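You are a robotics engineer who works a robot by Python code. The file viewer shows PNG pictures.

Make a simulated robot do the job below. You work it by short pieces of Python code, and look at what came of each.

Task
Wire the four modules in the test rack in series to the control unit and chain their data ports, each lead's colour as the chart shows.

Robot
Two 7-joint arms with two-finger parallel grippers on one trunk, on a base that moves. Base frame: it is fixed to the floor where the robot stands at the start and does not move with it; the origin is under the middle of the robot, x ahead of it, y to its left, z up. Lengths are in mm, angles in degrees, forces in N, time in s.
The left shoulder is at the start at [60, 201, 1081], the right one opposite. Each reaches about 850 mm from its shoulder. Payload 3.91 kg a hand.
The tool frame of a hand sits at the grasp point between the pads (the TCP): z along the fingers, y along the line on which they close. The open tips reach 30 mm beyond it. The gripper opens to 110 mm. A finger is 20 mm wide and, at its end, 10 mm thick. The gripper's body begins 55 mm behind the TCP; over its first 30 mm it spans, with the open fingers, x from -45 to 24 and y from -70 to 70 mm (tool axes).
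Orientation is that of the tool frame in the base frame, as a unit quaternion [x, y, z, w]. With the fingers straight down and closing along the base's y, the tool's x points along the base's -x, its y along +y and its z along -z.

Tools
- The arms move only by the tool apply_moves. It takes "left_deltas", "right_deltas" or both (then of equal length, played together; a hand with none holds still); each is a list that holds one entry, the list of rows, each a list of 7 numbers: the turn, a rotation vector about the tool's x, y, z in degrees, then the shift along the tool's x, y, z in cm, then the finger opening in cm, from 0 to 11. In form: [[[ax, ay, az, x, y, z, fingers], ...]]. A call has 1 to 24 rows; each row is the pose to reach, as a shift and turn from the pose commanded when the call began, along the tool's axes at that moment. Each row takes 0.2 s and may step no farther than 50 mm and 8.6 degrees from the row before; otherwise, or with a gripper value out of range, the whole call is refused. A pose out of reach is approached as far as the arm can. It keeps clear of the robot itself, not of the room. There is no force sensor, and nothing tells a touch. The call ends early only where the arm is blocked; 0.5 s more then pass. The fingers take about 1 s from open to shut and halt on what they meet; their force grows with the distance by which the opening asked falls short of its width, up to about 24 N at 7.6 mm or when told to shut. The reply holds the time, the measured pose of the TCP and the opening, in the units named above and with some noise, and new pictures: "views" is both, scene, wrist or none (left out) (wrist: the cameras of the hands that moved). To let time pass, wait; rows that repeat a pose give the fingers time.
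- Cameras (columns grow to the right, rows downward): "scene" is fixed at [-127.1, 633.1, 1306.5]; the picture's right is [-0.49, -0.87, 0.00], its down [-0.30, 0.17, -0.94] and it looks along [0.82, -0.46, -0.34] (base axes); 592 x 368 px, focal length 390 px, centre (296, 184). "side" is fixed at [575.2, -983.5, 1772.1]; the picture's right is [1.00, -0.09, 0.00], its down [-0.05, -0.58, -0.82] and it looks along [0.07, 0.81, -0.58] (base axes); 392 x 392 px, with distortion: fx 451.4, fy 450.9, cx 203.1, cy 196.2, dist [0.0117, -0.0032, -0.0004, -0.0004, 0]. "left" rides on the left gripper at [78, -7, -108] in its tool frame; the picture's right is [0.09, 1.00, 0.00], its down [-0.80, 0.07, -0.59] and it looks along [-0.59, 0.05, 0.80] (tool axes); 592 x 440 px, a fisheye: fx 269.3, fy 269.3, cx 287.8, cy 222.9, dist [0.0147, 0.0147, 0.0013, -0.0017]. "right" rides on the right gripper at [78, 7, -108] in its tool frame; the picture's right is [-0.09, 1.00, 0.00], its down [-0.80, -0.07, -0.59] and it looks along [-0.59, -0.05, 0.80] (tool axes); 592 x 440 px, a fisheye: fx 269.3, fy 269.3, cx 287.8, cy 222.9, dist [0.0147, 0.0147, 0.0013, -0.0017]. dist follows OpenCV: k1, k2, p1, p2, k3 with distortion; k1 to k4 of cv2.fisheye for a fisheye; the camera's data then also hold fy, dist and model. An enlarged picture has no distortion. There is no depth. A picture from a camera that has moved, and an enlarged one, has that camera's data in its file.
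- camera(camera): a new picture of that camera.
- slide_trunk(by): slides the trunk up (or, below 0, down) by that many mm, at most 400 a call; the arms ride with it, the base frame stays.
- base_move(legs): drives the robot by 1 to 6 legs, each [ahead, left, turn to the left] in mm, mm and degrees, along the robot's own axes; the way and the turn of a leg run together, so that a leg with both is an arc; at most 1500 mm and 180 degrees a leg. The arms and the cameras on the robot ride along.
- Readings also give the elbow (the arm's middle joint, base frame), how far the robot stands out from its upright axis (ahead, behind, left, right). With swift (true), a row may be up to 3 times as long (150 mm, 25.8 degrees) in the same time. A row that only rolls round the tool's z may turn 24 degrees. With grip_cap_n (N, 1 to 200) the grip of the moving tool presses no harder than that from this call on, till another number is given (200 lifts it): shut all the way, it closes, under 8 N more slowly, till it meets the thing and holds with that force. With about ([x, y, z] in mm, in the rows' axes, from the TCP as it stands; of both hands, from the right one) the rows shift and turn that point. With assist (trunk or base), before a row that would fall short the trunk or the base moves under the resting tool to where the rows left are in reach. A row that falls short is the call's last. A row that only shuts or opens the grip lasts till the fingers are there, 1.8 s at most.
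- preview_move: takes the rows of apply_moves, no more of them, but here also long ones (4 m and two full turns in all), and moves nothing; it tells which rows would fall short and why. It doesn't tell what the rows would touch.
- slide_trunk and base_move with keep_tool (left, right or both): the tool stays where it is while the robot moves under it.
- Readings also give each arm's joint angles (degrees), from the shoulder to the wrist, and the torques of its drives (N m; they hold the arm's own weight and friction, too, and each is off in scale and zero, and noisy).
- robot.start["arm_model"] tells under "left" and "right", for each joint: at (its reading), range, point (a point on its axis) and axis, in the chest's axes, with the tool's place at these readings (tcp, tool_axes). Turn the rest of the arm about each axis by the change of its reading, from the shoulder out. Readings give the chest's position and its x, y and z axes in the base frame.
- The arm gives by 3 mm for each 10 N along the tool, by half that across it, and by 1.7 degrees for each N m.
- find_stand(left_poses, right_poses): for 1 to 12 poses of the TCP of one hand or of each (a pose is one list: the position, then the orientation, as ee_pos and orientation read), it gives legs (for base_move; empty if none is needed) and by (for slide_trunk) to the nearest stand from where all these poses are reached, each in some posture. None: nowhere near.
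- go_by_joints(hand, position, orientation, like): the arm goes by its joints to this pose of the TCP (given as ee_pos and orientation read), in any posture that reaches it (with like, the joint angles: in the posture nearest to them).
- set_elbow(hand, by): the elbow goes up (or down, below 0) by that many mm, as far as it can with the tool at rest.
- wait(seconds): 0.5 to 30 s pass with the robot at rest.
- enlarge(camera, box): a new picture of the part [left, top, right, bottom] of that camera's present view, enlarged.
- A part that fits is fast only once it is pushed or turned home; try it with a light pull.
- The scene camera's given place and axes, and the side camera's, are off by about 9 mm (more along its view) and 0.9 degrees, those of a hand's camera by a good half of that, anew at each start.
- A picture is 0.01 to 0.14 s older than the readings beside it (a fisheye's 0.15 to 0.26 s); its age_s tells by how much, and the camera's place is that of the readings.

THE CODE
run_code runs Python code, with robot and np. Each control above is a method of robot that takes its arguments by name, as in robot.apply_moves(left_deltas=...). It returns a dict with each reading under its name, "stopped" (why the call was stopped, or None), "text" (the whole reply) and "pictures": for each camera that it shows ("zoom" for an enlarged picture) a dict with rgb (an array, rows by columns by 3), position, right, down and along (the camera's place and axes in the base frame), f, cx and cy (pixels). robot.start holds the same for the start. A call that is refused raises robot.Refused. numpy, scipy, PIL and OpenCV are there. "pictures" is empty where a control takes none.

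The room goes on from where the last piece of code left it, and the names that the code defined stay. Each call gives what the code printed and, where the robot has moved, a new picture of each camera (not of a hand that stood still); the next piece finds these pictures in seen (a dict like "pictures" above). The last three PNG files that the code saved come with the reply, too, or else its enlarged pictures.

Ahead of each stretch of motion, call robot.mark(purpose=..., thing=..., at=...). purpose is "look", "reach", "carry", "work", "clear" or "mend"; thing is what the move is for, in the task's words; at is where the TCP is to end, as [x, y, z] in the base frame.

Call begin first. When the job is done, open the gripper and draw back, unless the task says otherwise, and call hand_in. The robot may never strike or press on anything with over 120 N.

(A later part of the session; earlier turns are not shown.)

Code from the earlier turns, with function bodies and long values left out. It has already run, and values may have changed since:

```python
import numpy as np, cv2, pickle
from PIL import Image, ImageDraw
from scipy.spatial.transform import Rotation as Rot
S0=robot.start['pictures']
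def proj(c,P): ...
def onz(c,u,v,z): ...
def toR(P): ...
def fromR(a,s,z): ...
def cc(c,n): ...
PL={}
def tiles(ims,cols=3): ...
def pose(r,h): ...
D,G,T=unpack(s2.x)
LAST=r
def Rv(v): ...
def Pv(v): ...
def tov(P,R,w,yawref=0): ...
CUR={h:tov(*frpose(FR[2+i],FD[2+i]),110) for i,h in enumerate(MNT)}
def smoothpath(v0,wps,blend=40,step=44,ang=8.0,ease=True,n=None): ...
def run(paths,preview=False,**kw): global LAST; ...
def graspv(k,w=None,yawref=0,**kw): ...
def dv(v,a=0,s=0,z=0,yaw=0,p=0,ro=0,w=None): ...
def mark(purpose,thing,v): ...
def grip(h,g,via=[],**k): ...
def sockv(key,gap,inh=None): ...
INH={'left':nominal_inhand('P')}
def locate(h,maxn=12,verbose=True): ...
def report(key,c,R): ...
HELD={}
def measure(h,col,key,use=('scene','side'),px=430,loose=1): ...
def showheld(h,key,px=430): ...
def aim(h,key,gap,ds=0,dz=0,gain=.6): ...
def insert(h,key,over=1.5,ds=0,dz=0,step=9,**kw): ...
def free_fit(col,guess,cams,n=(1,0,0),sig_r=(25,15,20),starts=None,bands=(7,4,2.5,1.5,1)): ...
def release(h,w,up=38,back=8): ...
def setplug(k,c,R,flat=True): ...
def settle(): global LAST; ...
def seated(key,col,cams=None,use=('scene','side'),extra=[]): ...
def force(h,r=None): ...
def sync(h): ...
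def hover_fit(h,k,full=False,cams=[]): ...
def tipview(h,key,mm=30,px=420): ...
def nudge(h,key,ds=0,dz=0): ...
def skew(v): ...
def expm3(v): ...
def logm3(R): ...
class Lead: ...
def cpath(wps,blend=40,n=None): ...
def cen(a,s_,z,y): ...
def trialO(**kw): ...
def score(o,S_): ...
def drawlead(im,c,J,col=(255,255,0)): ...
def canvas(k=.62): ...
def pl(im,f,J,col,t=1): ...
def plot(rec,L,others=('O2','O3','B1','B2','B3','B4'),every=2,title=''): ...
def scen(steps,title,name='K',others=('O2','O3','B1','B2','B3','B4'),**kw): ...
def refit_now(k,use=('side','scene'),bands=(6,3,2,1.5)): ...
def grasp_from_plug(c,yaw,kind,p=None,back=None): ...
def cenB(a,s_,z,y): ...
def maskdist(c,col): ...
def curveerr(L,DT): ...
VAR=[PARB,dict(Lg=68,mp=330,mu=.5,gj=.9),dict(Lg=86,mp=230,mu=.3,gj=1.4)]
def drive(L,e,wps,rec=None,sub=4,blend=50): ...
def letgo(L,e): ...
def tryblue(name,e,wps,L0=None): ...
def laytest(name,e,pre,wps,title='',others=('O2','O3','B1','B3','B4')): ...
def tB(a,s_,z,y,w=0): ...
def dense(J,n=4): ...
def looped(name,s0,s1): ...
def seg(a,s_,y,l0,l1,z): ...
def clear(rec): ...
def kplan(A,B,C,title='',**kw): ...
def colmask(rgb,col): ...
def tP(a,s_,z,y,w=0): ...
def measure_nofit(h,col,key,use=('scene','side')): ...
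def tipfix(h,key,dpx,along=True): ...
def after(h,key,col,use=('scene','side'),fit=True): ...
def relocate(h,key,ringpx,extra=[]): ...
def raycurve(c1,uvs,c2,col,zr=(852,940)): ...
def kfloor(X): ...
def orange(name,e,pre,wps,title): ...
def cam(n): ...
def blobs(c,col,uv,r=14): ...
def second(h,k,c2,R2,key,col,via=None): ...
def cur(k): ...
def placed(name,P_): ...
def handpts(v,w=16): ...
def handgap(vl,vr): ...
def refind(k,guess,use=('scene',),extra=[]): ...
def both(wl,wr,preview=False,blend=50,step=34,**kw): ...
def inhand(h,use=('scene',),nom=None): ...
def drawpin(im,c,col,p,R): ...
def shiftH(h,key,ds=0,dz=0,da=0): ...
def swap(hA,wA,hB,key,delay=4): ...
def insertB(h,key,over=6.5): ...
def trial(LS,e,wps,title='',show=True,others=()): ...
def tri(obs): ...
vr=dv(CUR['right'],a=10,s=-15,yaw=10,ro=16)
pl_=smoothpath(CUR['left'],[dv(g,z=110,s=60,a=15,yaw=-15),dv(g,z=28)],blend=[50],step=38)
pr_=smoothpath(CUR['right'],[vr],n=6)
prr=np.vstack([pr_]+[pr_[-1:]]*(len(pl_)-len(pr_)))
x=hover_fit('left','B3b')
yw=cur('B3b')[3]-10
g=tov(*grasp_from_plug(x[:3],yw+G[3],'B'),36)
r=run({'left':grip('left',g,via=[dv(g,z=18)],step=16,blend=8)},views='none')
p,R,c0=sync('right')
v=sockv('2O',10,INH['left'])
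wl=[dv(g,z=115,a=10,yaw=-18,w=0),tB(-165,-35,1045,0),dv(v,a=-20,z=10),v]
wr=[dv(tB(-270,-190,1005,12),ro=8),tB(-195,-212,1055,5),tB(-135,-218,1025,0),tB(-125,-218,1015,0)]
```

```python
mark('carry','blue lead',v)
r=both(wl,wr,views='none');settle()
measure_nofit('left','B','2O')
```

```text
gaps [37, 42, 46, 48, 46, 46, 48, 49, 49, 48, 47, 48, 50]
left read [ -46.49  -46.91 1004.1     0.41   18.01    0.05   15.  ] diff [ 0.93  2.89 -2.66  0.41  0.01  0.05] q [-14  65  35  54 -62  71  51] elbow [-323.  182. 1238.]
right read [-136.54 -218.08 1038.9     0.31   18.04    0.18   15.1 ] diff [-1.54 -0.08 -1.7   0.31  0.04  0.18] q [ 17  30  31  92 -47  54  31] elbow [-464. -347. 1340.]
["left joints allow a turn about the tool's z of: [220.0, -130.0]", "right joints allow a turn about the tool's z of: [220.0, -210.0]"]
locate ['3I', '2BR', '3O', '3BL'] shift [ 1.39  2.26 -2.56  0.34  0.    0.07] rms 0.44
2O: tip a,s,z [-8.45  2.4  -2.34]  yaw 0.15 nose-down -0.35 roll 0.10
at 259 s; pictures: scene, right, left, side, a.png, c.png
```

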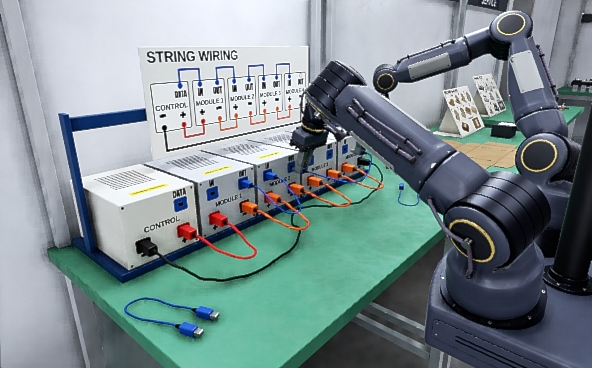

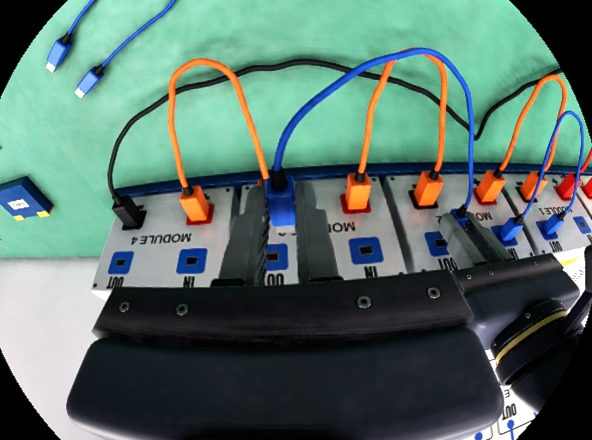

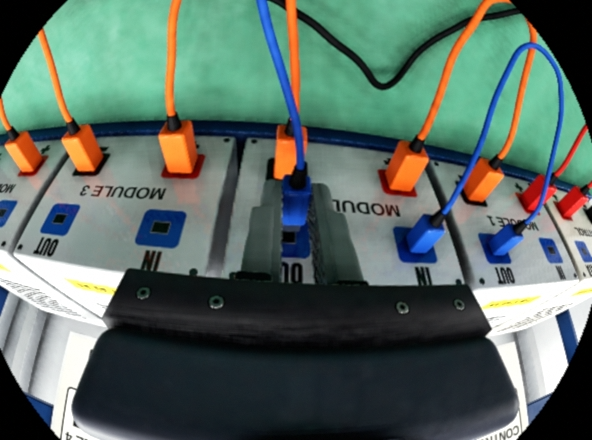

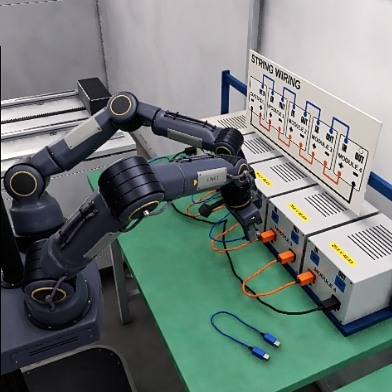

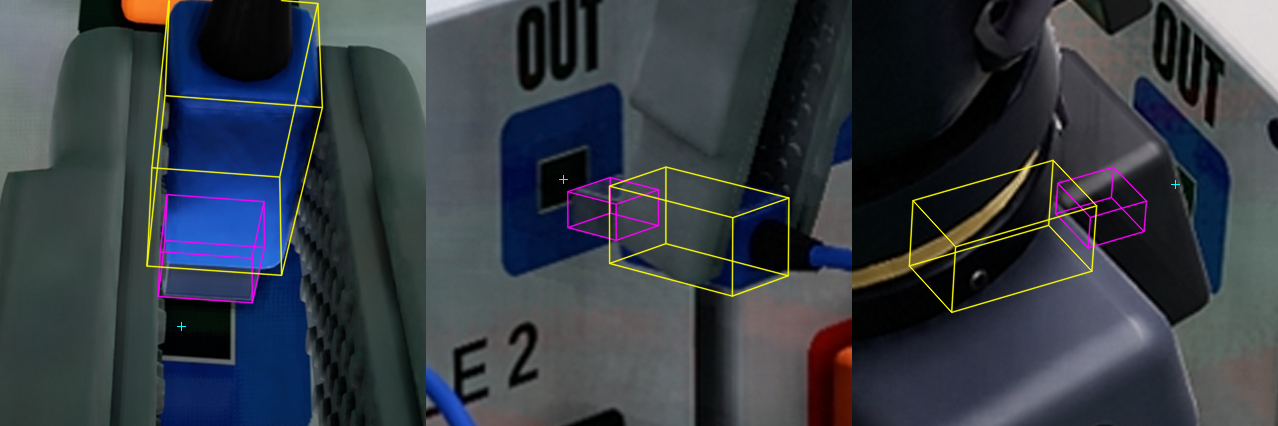

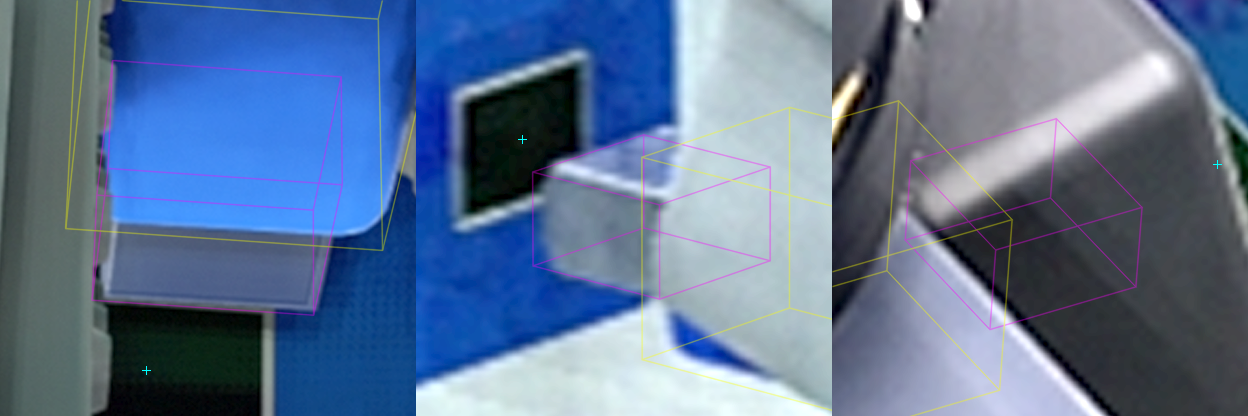

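```python
shiftH('left','2O',-.1,.6)
h='left';H=HELD[h];CUR[h]=tov(H['p'],H['R'],0);a=aim(h,'2O',3)
mark('work','blue lead',aim(h,'2O',-12))
r=run({h:smoothpath(CUR[h],[a],n=2)},views='none');settle()
measure_nofit('left','B','2O',use=('scene',))
```

```text
2O: tip a,s,z [-8.45  2.3  -1.74]  yaw 0.15 nose-down -0.35 roll 0.10
left read [ -42.19  -50.6  1006.6     0.     17.72   -0.19   15.  ] diff [-1.71 -0.84  0.53 -0.24 -0.07 -0.2 ] q [-14  66  35  52 -62  72  49] elbow [-321.  175. 1233.]
["left joints allow a turn about the tool's z of: [220.0, -130.0]"]
locate ['3I', '3O', '2BR', '3BL'] shift [-0.44 -1.21  0.43 -0.16 -0.07 -0.12] rms 0.24
2O: tip a,s,z [-3.47 -1.37  0.39]  yaw -0.10 nose-down -0.07 roll -0.08
at 260 s; pictures: scene, left, side, a.png, c.png
```

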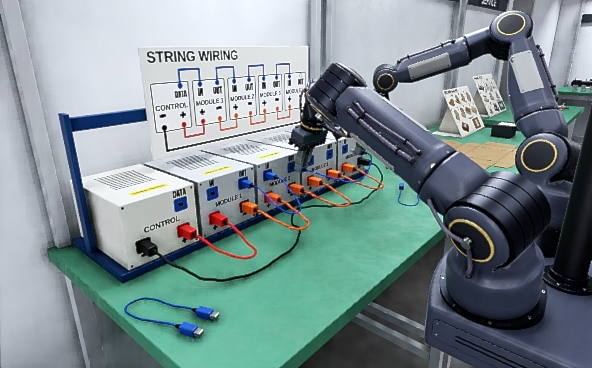

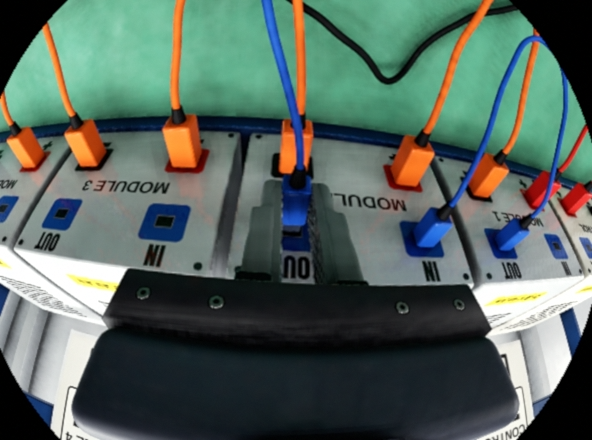

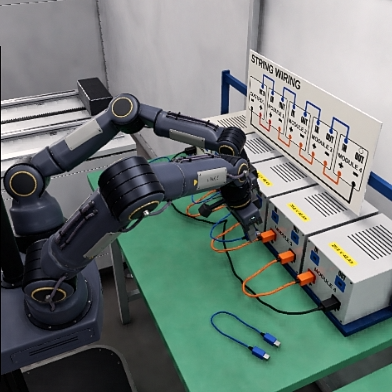

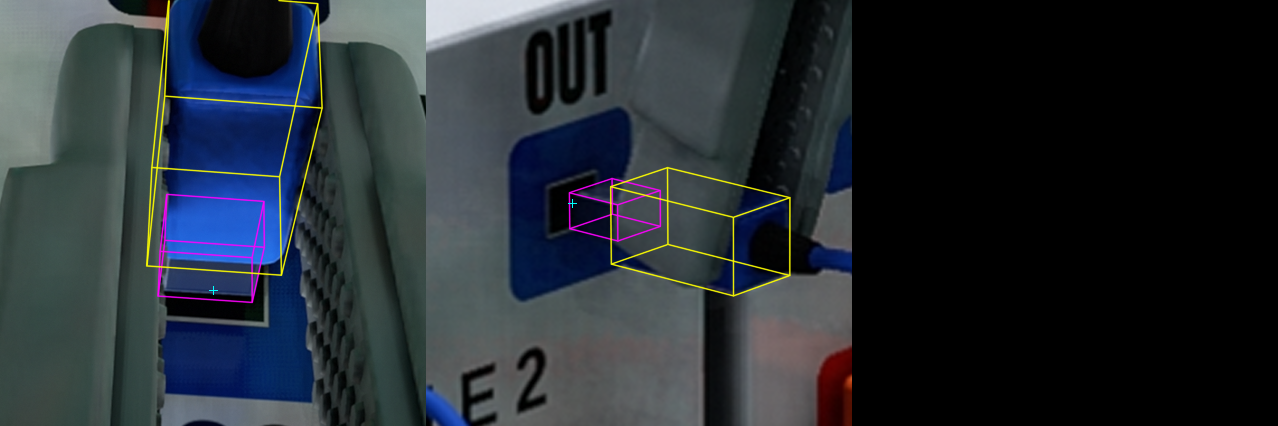

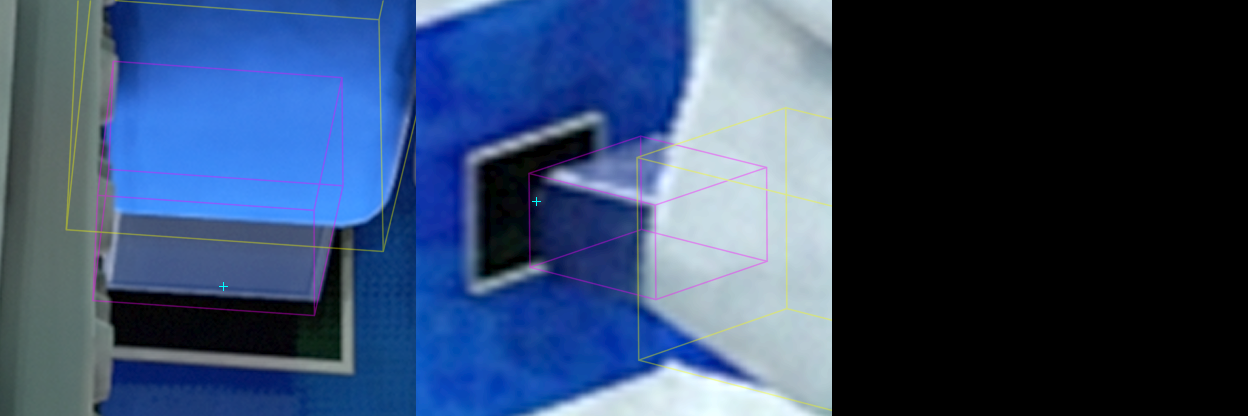

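```python
h='left';H=HELD[h];CUR[h]=tov(H['p'],H['R'],0);a=dv(aim(h,'2O',2),s=-.3);b=dv(aim(h,'2O',-4.5),s=-.3)
r=run({h:np.vstack([[a],smoothpath(a,[b],step=2.4,ease=False)])},views='none');print(LAST['left_joint torques']);settle()
measure_nofit('left','B','2O',use=('scene',))
```

```text
left read [ -36.06  -48.35 1007.      0.01   17.5    -0.15   15.  ] diff [-3.13  1.62  0.86 -0.14 -0.18 -0.1 ] q [-14  67  35  49 -62  73  47] elbow [-322.  169. 1235.]
["left joints allow a turn about the tool's z of: [220.0, -130.0]"]
[-7.48, -19.58, 4.05, -4.72, -0.65, -0.6, 0.01]
locate ['3TL', '3I', '2TL', '1TR', '2BR', '3O'] shift [-1.42  0.4   1.02 -0.06 -0.13 -0.02] rms 0.34
2O: tip a,s,z [3.02 0.05 0.94]  yaw -0.09 nose-down 0.10 roll -0.06
at 262 s; pictures: scene, left, side, a.png, c.png
```

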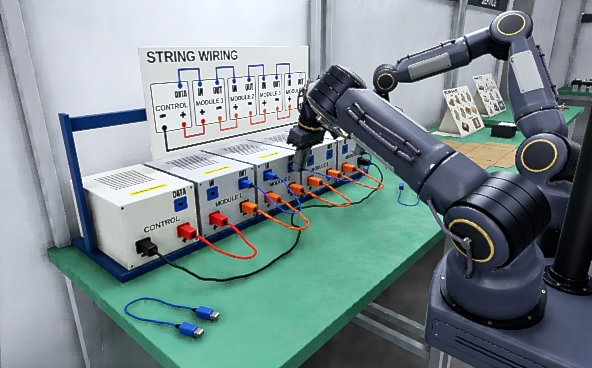

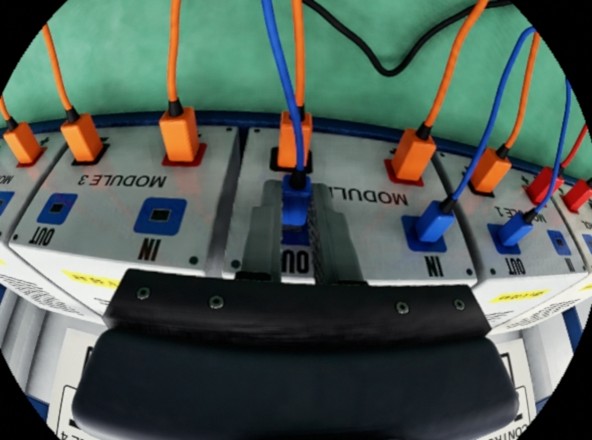

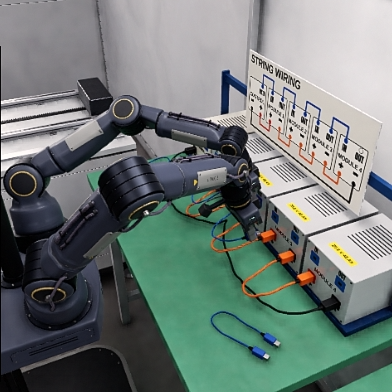

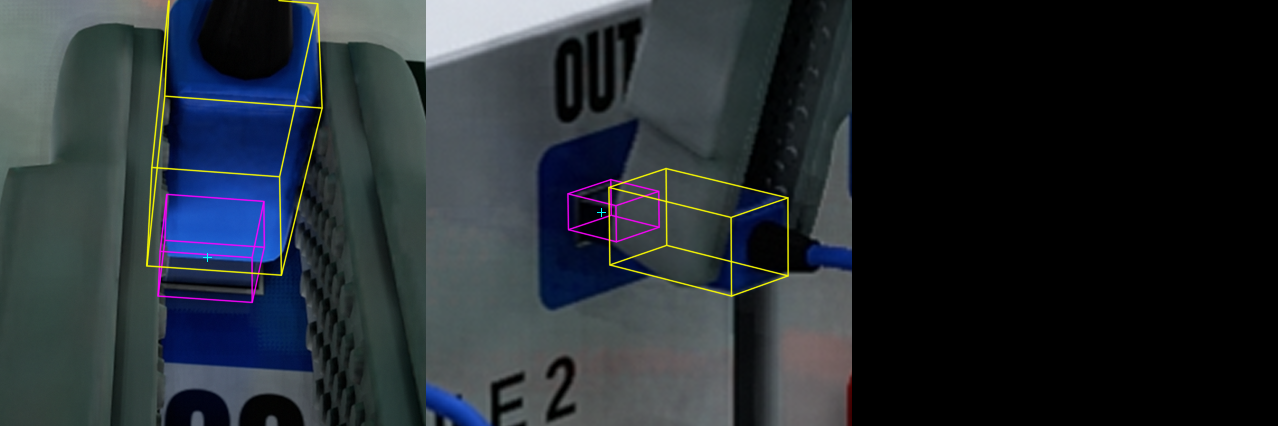

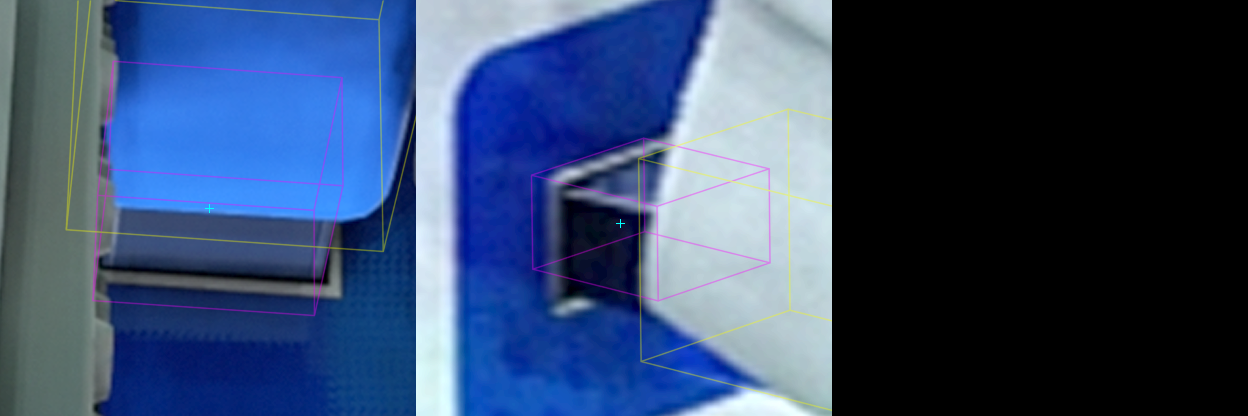

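```python
b=dv(CUR['left'],a=15,z=-.4)
r=run({'left':smoothpath(CUR['left'],[b],step=4.5)},views='none');print(LAST['left_joint torques']);settle()
after('left','2O','B')
```

```text
left read [ -24.62  -47.6  1006.7     0.01   16.7    -0.01   15.  ] diff [-6.69  2.37  0.96 -0.14 -0.98  0.04] q [-16  70  35  43 -61  75  44] elbow [-319.  159. 1219.]
["left joints allow a turn about the tool's z of: [210.0, -130.0]"]
[-6.02, -21.07, 2.84, -8.66, -2.07, -3.21, -0.16]
locate ['2TR', '3TL', '3I', '2TL', '1TR', '3O', '2BR'] shift [-5.83 -0.12  1.6   0.01 -0.87  0.25] rms 0.63
2O: tip a,s,z [13.28 -0.3   0.63]  yaw -0.02 nose-down 0.85 roll 0.22
at 264 s; pictures: scene, left, side, b.png
```

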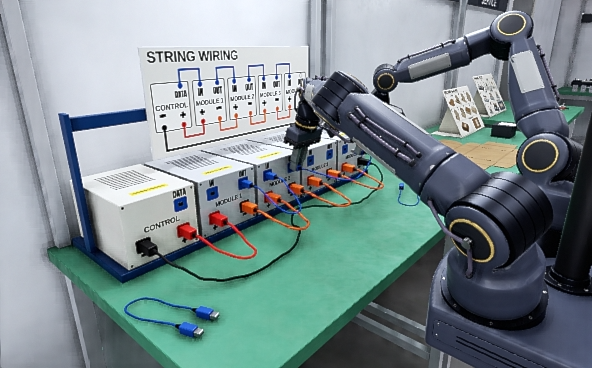

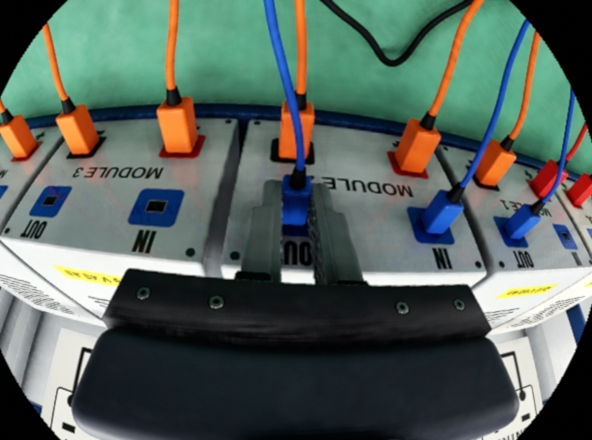

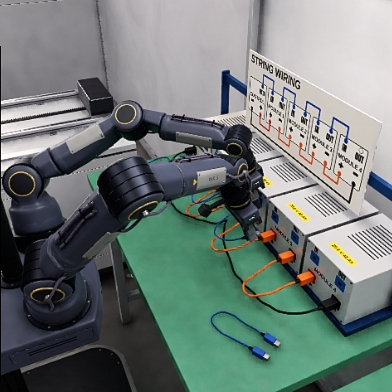

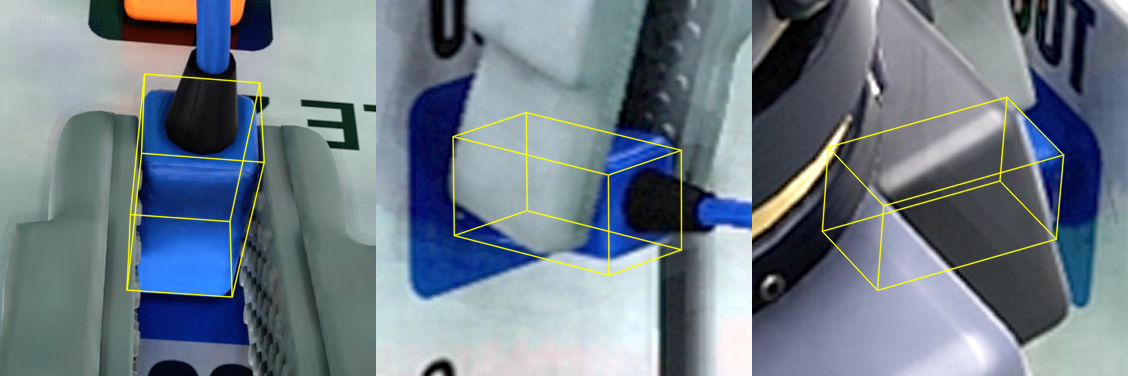

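```python
swap('left',[[-280,50,1065,-20,18,0,34]],'right','3I')
```

```text
sync [-0.14  0.78 -0.59  0.19  0.01  0.05]
gaps [64, 64, 64, 60, 62, 58, 61, 89, 96, 125, 140]
left read [-282.46   52.76 1064.7   -20.     18.19    0.13   33.7 ] diff [-2.46  2.76 -0.3   0.    0.19  0.13] q [ 10  23  52 114 -49  57  46] elbow [-493.  328. 1364.]
right read [ -46.13 -141.38 1005.1    -0.23   18.18   -0.23   15.1 ] diff [-0.69 -1.46 -1.45 -0.23  0.18 -0.23] q [  4  49  28  71 -53  60  36] elbow [-370. -299. 1277.]
["left joints allow a turn about the tool's z of: [230.0, -140.0]", "right joints allow a turn about the tool's z of: [190.0, -210.0]"]
locate ['3O', '3BL', '2BR', '4I'] shift [ 0.76 -2.   -0.98 -0.16  0.11 -0.24] rms 0.47
3I: tip a,s,z [-8.13 -2.24 -0.82]  yaw -0.25 nose-down -0.25 roll -0.18
at 268 s; pictures: scene, right, left, side, a.png, c.png
```

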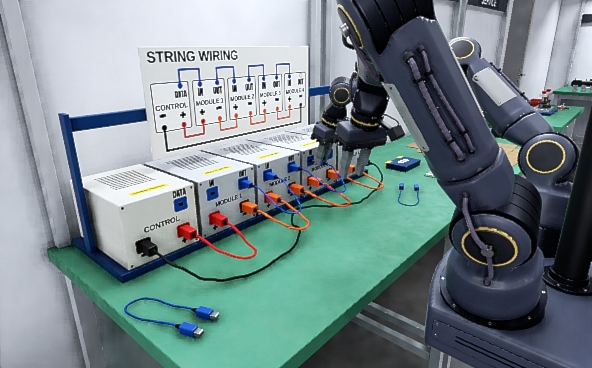

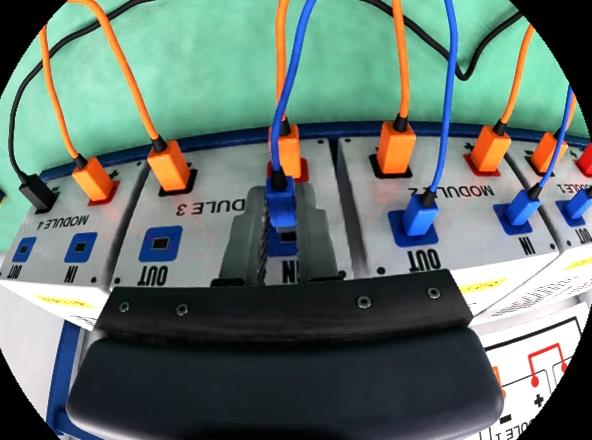

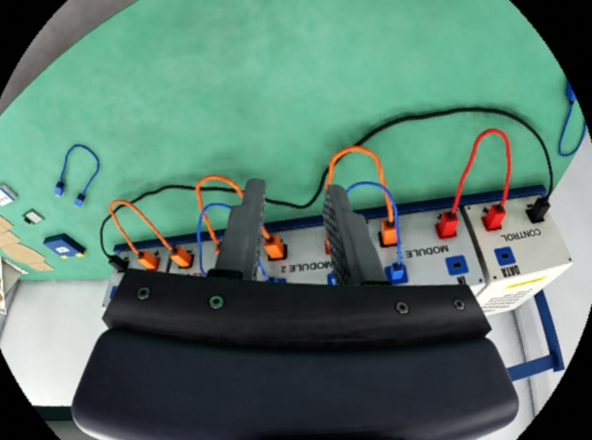

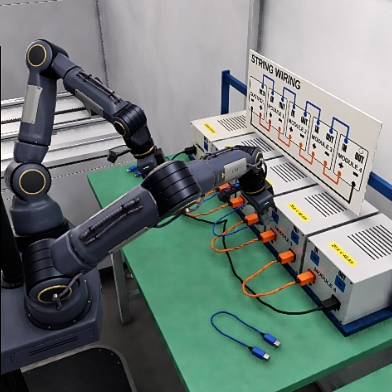

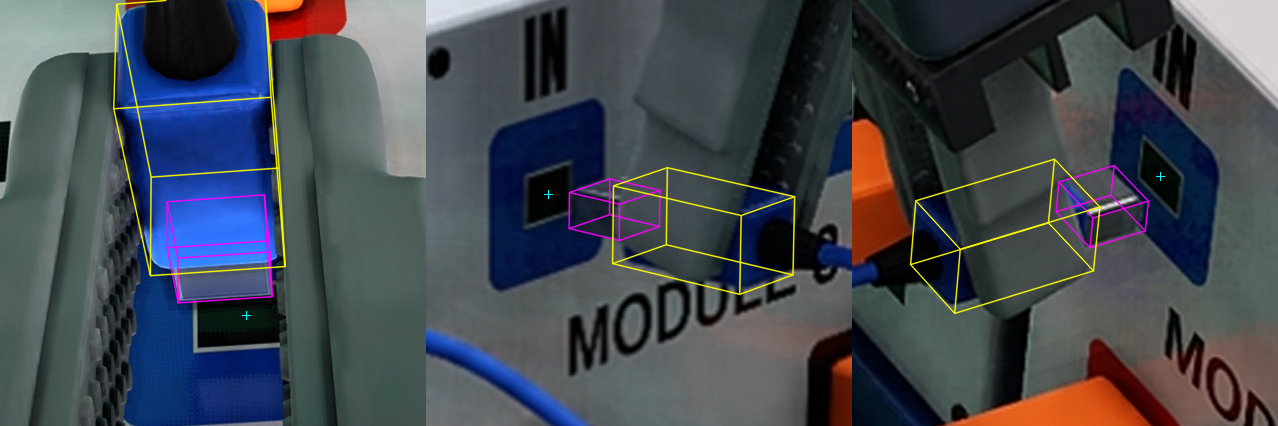

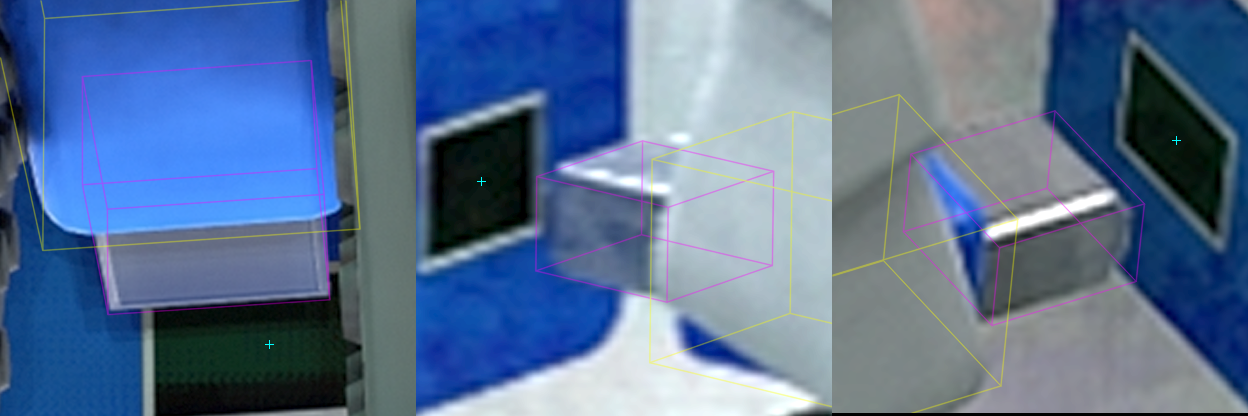

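```python
def closein(h,key,gain=.75,gap=3,use=('scene','side')):
    H=HELD[h];CUR[h]=tov(H['p'],H['R'],0);a=aim(h,key,gap);a[1:3]=CUR[h][1:3]+gain*(a[1:3]-CUR[h][1:3])
    mark('work','blue lead',aim(h,key,-12))
    r=run({h:smoothpath(CUR[h],[a],n=2)},views='none');settle();measure_nofit(h,'B',key,use=use)
shiftH('right','3I',0,.6,-.6)
closein('right','3I')
```

```text
3I: tip a,s,z [-8.73 -2.24 -0.22]  yaw -0.25 nose-down -0.25 roll -0.18
right read [ -38.07 -139.09 1007.1    -0.2    17.64    0.09   15.1 ] diff [ 0.82  1.26  1.3  -0.19 -0.32  0.23] q [  4  50  28  68 -52  61  35] elbow [-364. -294. 1277.]
["right joints allow a turn about the tool's z of: [190.0, -210.0]"]
locate ['2TR', '3O', '3TR', '4TL', '3BL'] shift [ 0.65  0.19  0.76 -0.15 -0.19  0.26] rms 0.41
3I: tip a,s,z [-2.43 -0.31  0.56]  yaw -0.25 nose-down 0.09 roll 0.19
at 269 s; pictures: scene, right, side, a.png, c.png
```

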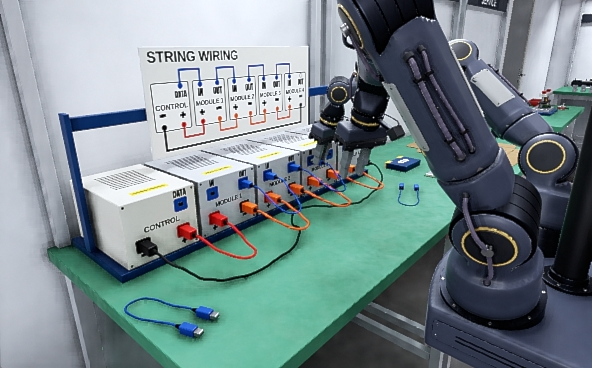

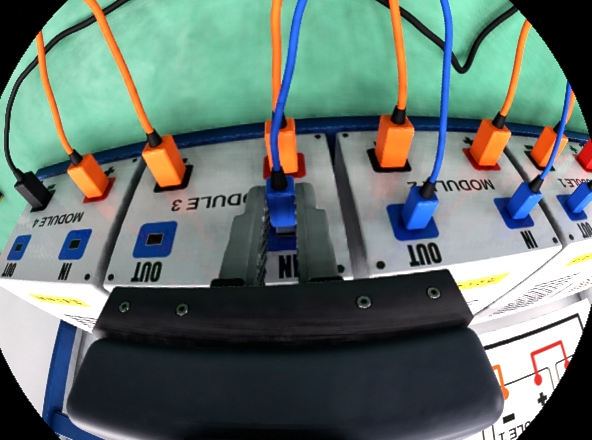

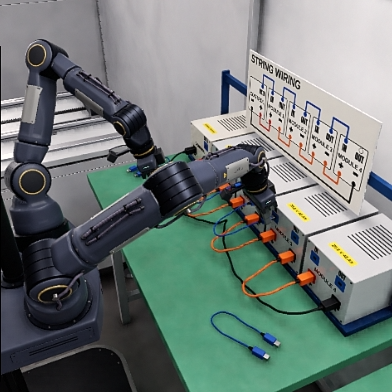

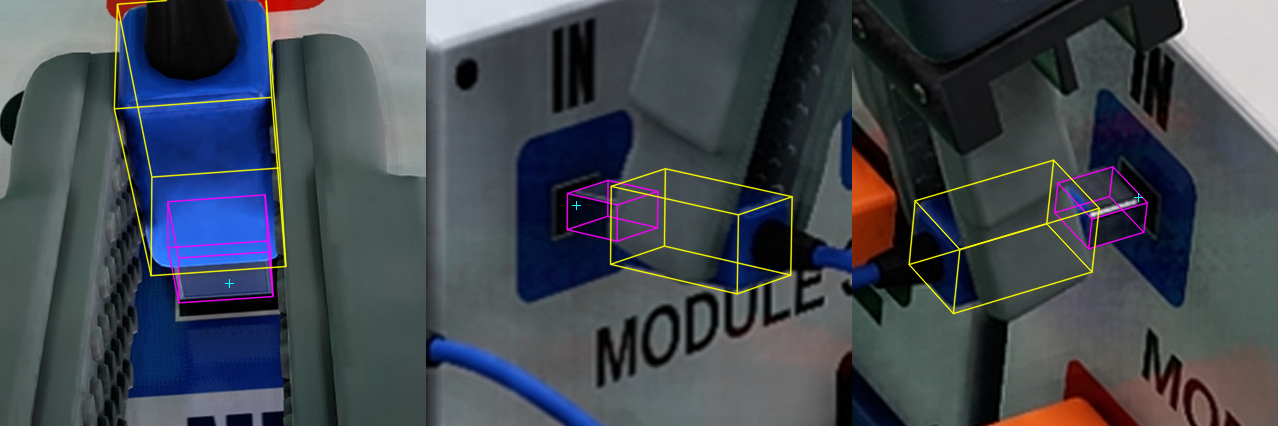

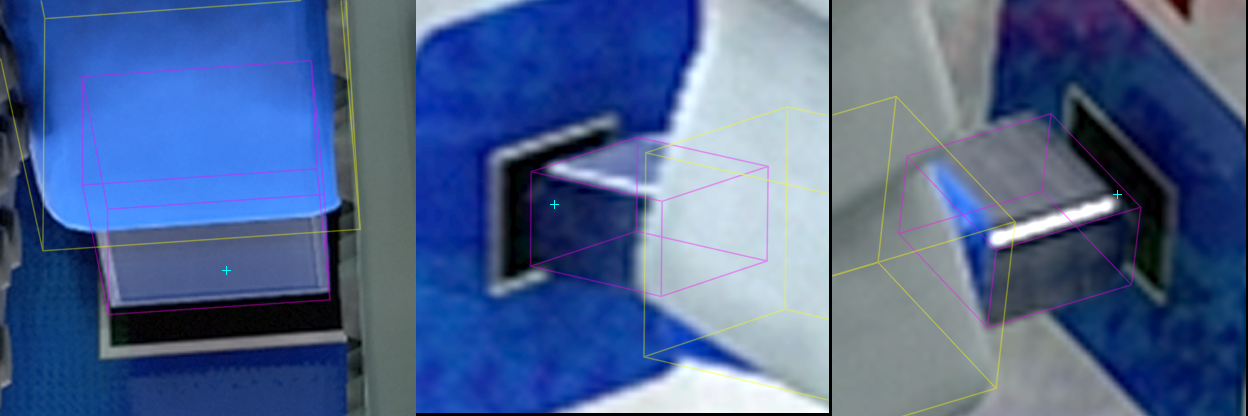

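```python
def pushin(h,key,over=7,gain=.8):
    H=HELD[h];CUR[h]=tov(H['p'],H['R'],0);b,c=aim(h,key,-3),aim(h,key,-12-over);a=aim(h,key,1.5)
    for w in(a,b,c):w[1:3]=CUR[h][1:3]+gain*(w[1:3]-CUR[h][1:3])
    r=run({h:np.vstack([[a],smoothpath(a,[b],step=2.4,ease=False),smoothpath(b,[c],step=5)])},views='none');print(LAST[h+'_joint torques']);settle();after(h,key,'B')
pushin('right','3I')
```

```text
right read [ -23.26 -139.02 1005.3     0.3    17.21   -0.5    15.1 ] diff [-6.43  0.92 -0.79  0.31 -0.61 -0.51] q [  3  54  28  62 -52  64  31] elbow [-354. -287. 1266.]
["right joints allow a turn about the tool's z of: [190.0, -210.0]"]
[-8.25, -24.74, 4.75, -10.31, -1.5, -2.15, -0.06]
locate ['3TL', '2TR', '3O', '3TR', '4TL', '3BL'] shift [-5.6   0.25  0.45  0.25 -0.71 -0.43] rms 0.58
3I: tip a,s,z [13.08  0.16  0.12]  yaw 0.15 nose-down 0.75 roll -0.36
at 271 s; pictures: scene, right, side, b.png
```

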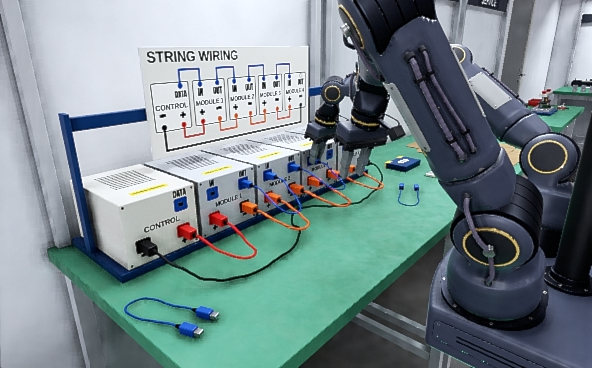

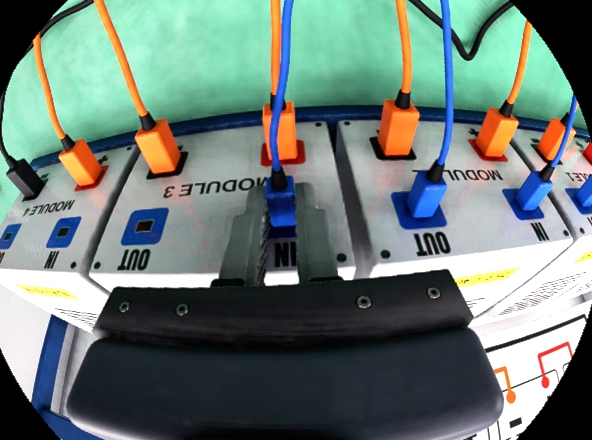

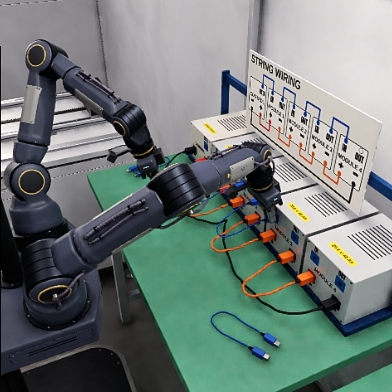

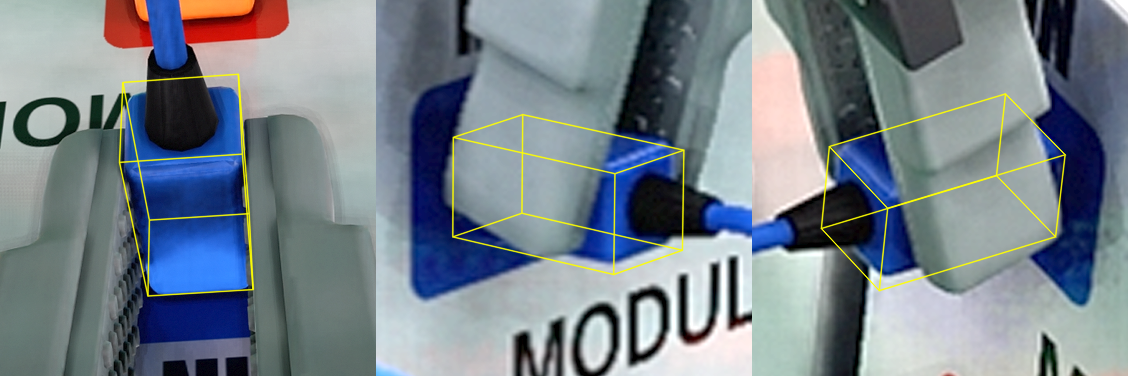

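```python
print(toR(np.array([0,0,0.])),toR(np.array(S0['scene']['position'])),toR(np.array(S0['side']['position'])))
print('\n'.join(l for l in LAST['text'].split('\n') if l.startswith(('trunk','robot x','stands','chest'))))
refit_now('B4a');refit_now('B4b')
L4=[placed('B4',P_) for P_ in VAR];ims=[]
for L in L4:print(L.state(0).round(),L.state(1).round())
for tg in([-345,-500,890,-55],[-350,-455,890,-45],[-320,-530,890,-50],[-345,-420,890,-30]):
    o_=trial(L4,1,[[-235,-448,882,-60],tg],str(tg))
    print('   gaps',[(handgap(tB(*st[:3],st[3]-10),tB(*tg)),handgap(tB(*st[:3],st[3]-10),dv(tB(*tg),ro=14))) for st in o_])
Image.fromarray(tiles(ims,2)).save('a.png')
```

```text
[-827.46  132.22    0.  ] [-731.46  770.78 1306.5 ] [-621.38 -988.34 1772.1 ]
trunk travel left (down, up): [-525.0, 65.0]
robot x, y, heading: [182.9, -76.8, 19.6]
stands out: [687.0, 287.0, 406.0, 362.0]
chest position: [181.3, -74.7, 1079.9]
chest axes: [[0.942, 0.3355, -0.0005], [-0.3355, 0.942, 0.0001], [0.0005, 0.0001, 1.0]]
B4a [-178.51 -420.48  858.3 ] -65.5 moved [-0.09 -0.62] 0.31 [186, 242]
B4b [-223.34 -442.29  858.3 ] -61.3 moved [-0.12 -0.53] 0.36 [202, 248]
[-178. -420.  858.  -65.   -0.    0.] [-224. -443.  858.  -66.   -0.    0.]
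[-179. -421.  858.  -66.   -0.    0.] [-224. -442.  858.  -64.   -0.    0.]
[-178. -420.  858.  -64.   -1.    0.] [-224. -443.  858.  -66.   -1.    0.]
[-345, -500, 890, -55] [[-178, -413, 858, -18, 0, 0], [-175, -415, 858, -25, 0, 0], [-192, -414, 858, -20, 0, 0]]
   gaps [(38, 53), (44, 59), (27, 42)]
[-350, -455, 890, -45] [[-182, -413, 858, -28, 0, 0], [-176, -416, 858, -33, 0, 0], [-212, -406, 858, -32, 0, 0]]
   gaps [(37, 45), (41, 51), (6, 21)]
[-320, -530, 890, -50] [[-175, -414, 858, -9, 0, 0], [-174, -415, 858, -17, 0, 0], [-183, -415, 858, -10, 0, 0]]
   gaps [(35, 49), (39, 54), (29, 43)]
[-345, -420, 890, -30] [[-191, -409, 858, -34, 0, 0], [-177, -416, 858, -37, 0, 0], [-233, -393, 858, -37, 0, 0]]
   gaps [(28, 44), (39, 55), (6, 5)]
at 271 s; pictures: a.png
```

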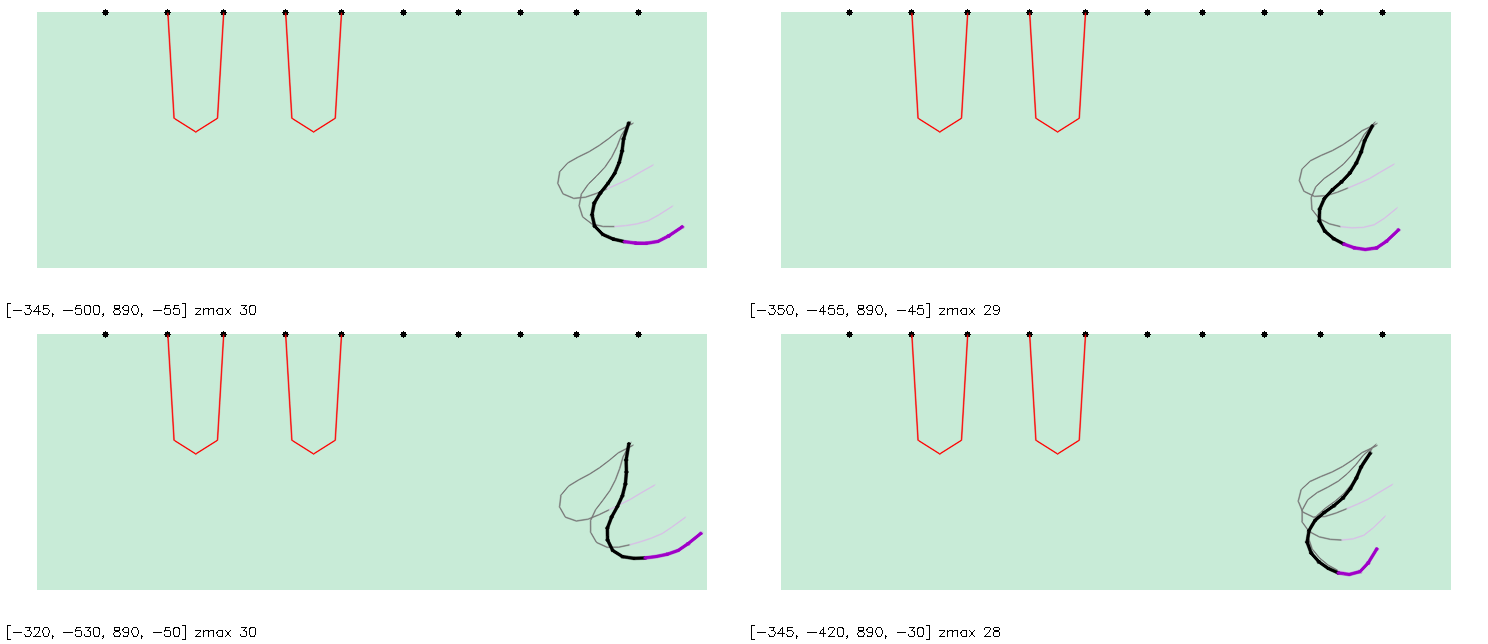

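```python
def foot(im,c,s0,col):
    P=[fromR(a,s_,z) for a,s_,z in[(-970,s0-362,0),(-400,s0-362,0),(-400,s0+362,0),(-970,s0+362,0),(-970,s0-362,0)]]
    Q=np.vstack([np.linspace(a,b,40) for a,b in zip(P[:-1],P[1:])]);d=(Q-c['position'])@np.array(c['along']);uv=proj(c,Q)
    for (u_,v_),dd in zip(uv,d):
        if dd>50 and 0<=u_<im.shape[1] and 0<=v_<im.shape[0]:cv2.circle(im,(int(u_),int(v_)),1,col,-1)
ims=[]
for c in [cc(S0['left'],'left'),cc(S0['right'],'right'),cam('left'),cc(S0['scene'],'scene')]:
    im=c['rgb'].copy();im=(255*(im/255.)**.7).astype(np.uint8);foot(im,c,-220,(255,0,0));ims.append(im)
Image.fromarray(tiles(ims,2)).save('a.png')
import glob,os
print(sorted(glob.glob('*right*'))[-8:],os.getcwd())
```

```text
[] /workdir/runs/start0
at 271 s; pictures: a.png
```

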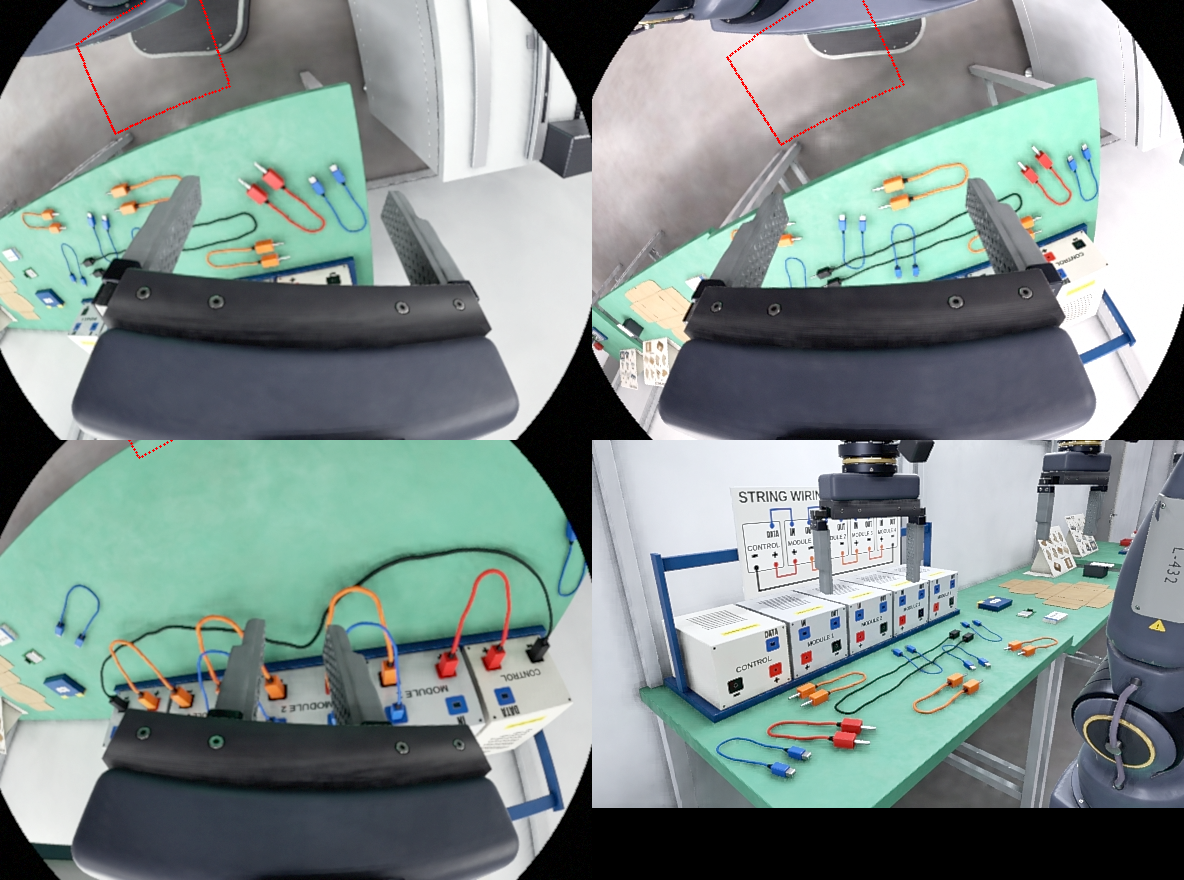

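```python
cl,cr=cc(S0['left'],'left'),cc(S0['right'],'right');sd=cam('side')
print('base front corner(left)',tri([(cl,(232,45)),(cr,(915-592,45))]))
print('base front corner(right)',tri([(cl,(135,45)),(cr,(812-592,47))]))
print('left leg foot',tri([(cl,(303,72)),(cr,(972-592,68))]),toR(onz(sd,376/3,968/3,0)))
print('right leg foot',tri([(cl,(130,136)),(cr,(797-592,146))]),toR(onz(cr,797-592,146,0)))
for z in(150,250,350):print(z,toR(onz(sd,395/3,1130/3,z)),toR(onz(cr,865-592,59,z)))
def pq(v):return [*Pv(v).tolist(),*Rot.from_matrix(Rv(np.array(v,float))).as_quat().tolist()]
vL=dv(sockv('3O',-20),w=0);vR=sockv('4I',-20)
r=robot.find_stand(left_poses=[pq(vL),pq(tB(-178,-414,858,-25)),pq(tB(-178,-414,970,-20))],right_poses=[pq(vR),pq(graspv('B4b')),pq(tB(-335,-520,890,-48))]);print(r['text'])
```

```text
base front corner(left) (array([-571.23,  248.7 ,  200.74]), array([ 0.04,  1.13, -0.09, -1.15]))
base front corner(right) (array([-738.05, -126.25,  230.75]), array([-0.03, -0.14,  0.03,  0.13]))
left leg foot (array([-366.02,  494.51,   17.48]), array([-0.06,  1.21, -0.03, -1.27])) [-354.7  493.8    0. ]
right leg foot (array([-347.92, -514.65,  -22.35]), array([ 0.06,  0.49, -0.11, -0.47])) [-349.33 -505.74    0.  ]
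150 [-432.58   97.97  150.  ] [-594.13   35.01  150.  ]
250 [-444.18   31.05  250.  ] [-594.6   40.4  250. ]
350 [-455.79  -35.88  350.  ] [-595.07   45.78  350.  ]
legs: [[75.0, -225.0, 0.0]]
by: -100.0
at 271 s; pictures: scene, side
```

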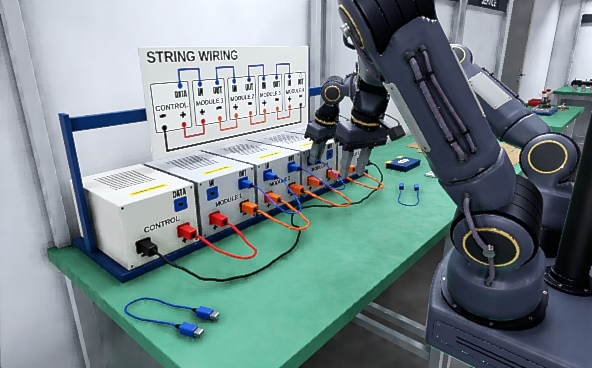

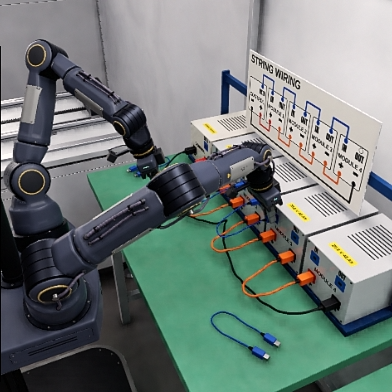

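```python
for sh in(200,240,280):
    T=[dv(w,s=sh) for w in(tB(-180,-414,960,-25,34),tB(-178,-414,858,-25,34),tB(-170,-380,1000,-15,0),tB(-150,-280,1045,0,0),vL)]
    T[-1][3:6]=[0,18,0]
    TR=[dv(w,s=sh) for w in(tB(-335,-520,890,-48),tB(-335,-520,890,-48),tB(-270,-520,1010,-25),tB(-190,-440,1055,0),tB(-125,-408,1015,0))]
    print(sh);run({'left':np.array(T),'right':np.array(TR)},preview=True)
```

```text
200
5 rows: every row is in reach
240
5 rows: every row is in reach
280
5 rows: every row is in reach
at 271 s; pictures: scene, side
```

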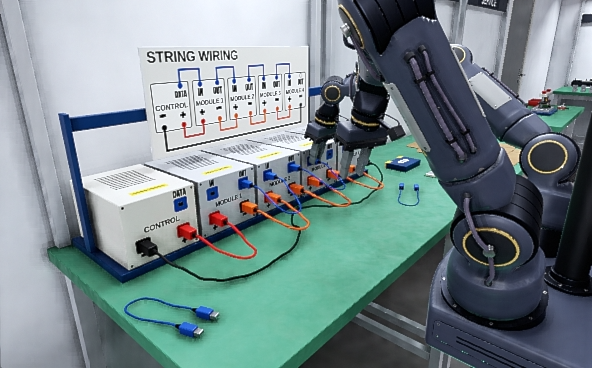

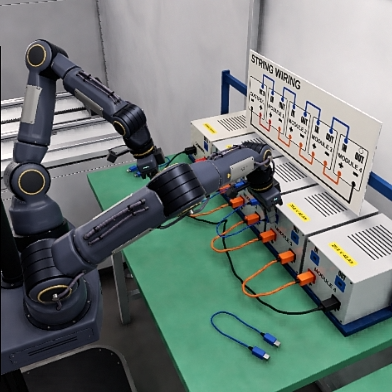

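```python
pre,o,u=release('right',30,up=32,back=10)
e=[-222,-203,1030,-52,18,0,32]
mark('clear','blue lead',e)
r=run({'right':np.vstack([pre,smoothpath(o,[u,[-120,-165,1050,-22,18,0,32],e],blend=[25,60])])},views='none')
g=graspv('B4b');mark('reach','blue lead',g)
r=robot.base_move(legs=[[0,-230,0]]);LAST=r;print(r['stopped'],[l for l in r['text'].split('\n') if l.startswith(('robot x','chest pos'))])
settle()
for h in('left','right'):
    CUR[h]=tov(*pose(LAST,h),CUR[h][6],CUR[h][3]);p,R,c0=sync(h);CUR[h]=tov(p,R,CUR[h][6],CUR[h][3]);print(h,CUR[h])
```

```text
right read [-222.59 -201.08 1031.2   -51.95   18.2    -0.4    32.1 ] diff [-0.59  1.92  1.2   0.05  0.2  -0.4 ] q [ -2  23  17 106 -50  62  96] elbow [-489. -307. 1376.]
["right joints allow a turn about the tool's z of: [80.0, -280.0]"]
None ['robot x, y, heading: [258.6, -289.9, 19.4]', 'chest position: [260.6, -293.7, 1080.8]']
sync [ 0.03 -0.15 -0.09 -0.03 -0.   -0.06]
left [-280.99 -179.33 1066.21  -20.03   18.19    0.07   34.  ]
sync [-0.16 -0.46  0.22  0.03  0.01  0.01]
right [-224.73 -433.2  1030.82  -51.81   18.21   -0.41   32.  ]
at 277 s; pictures: scene, right, left, side
```

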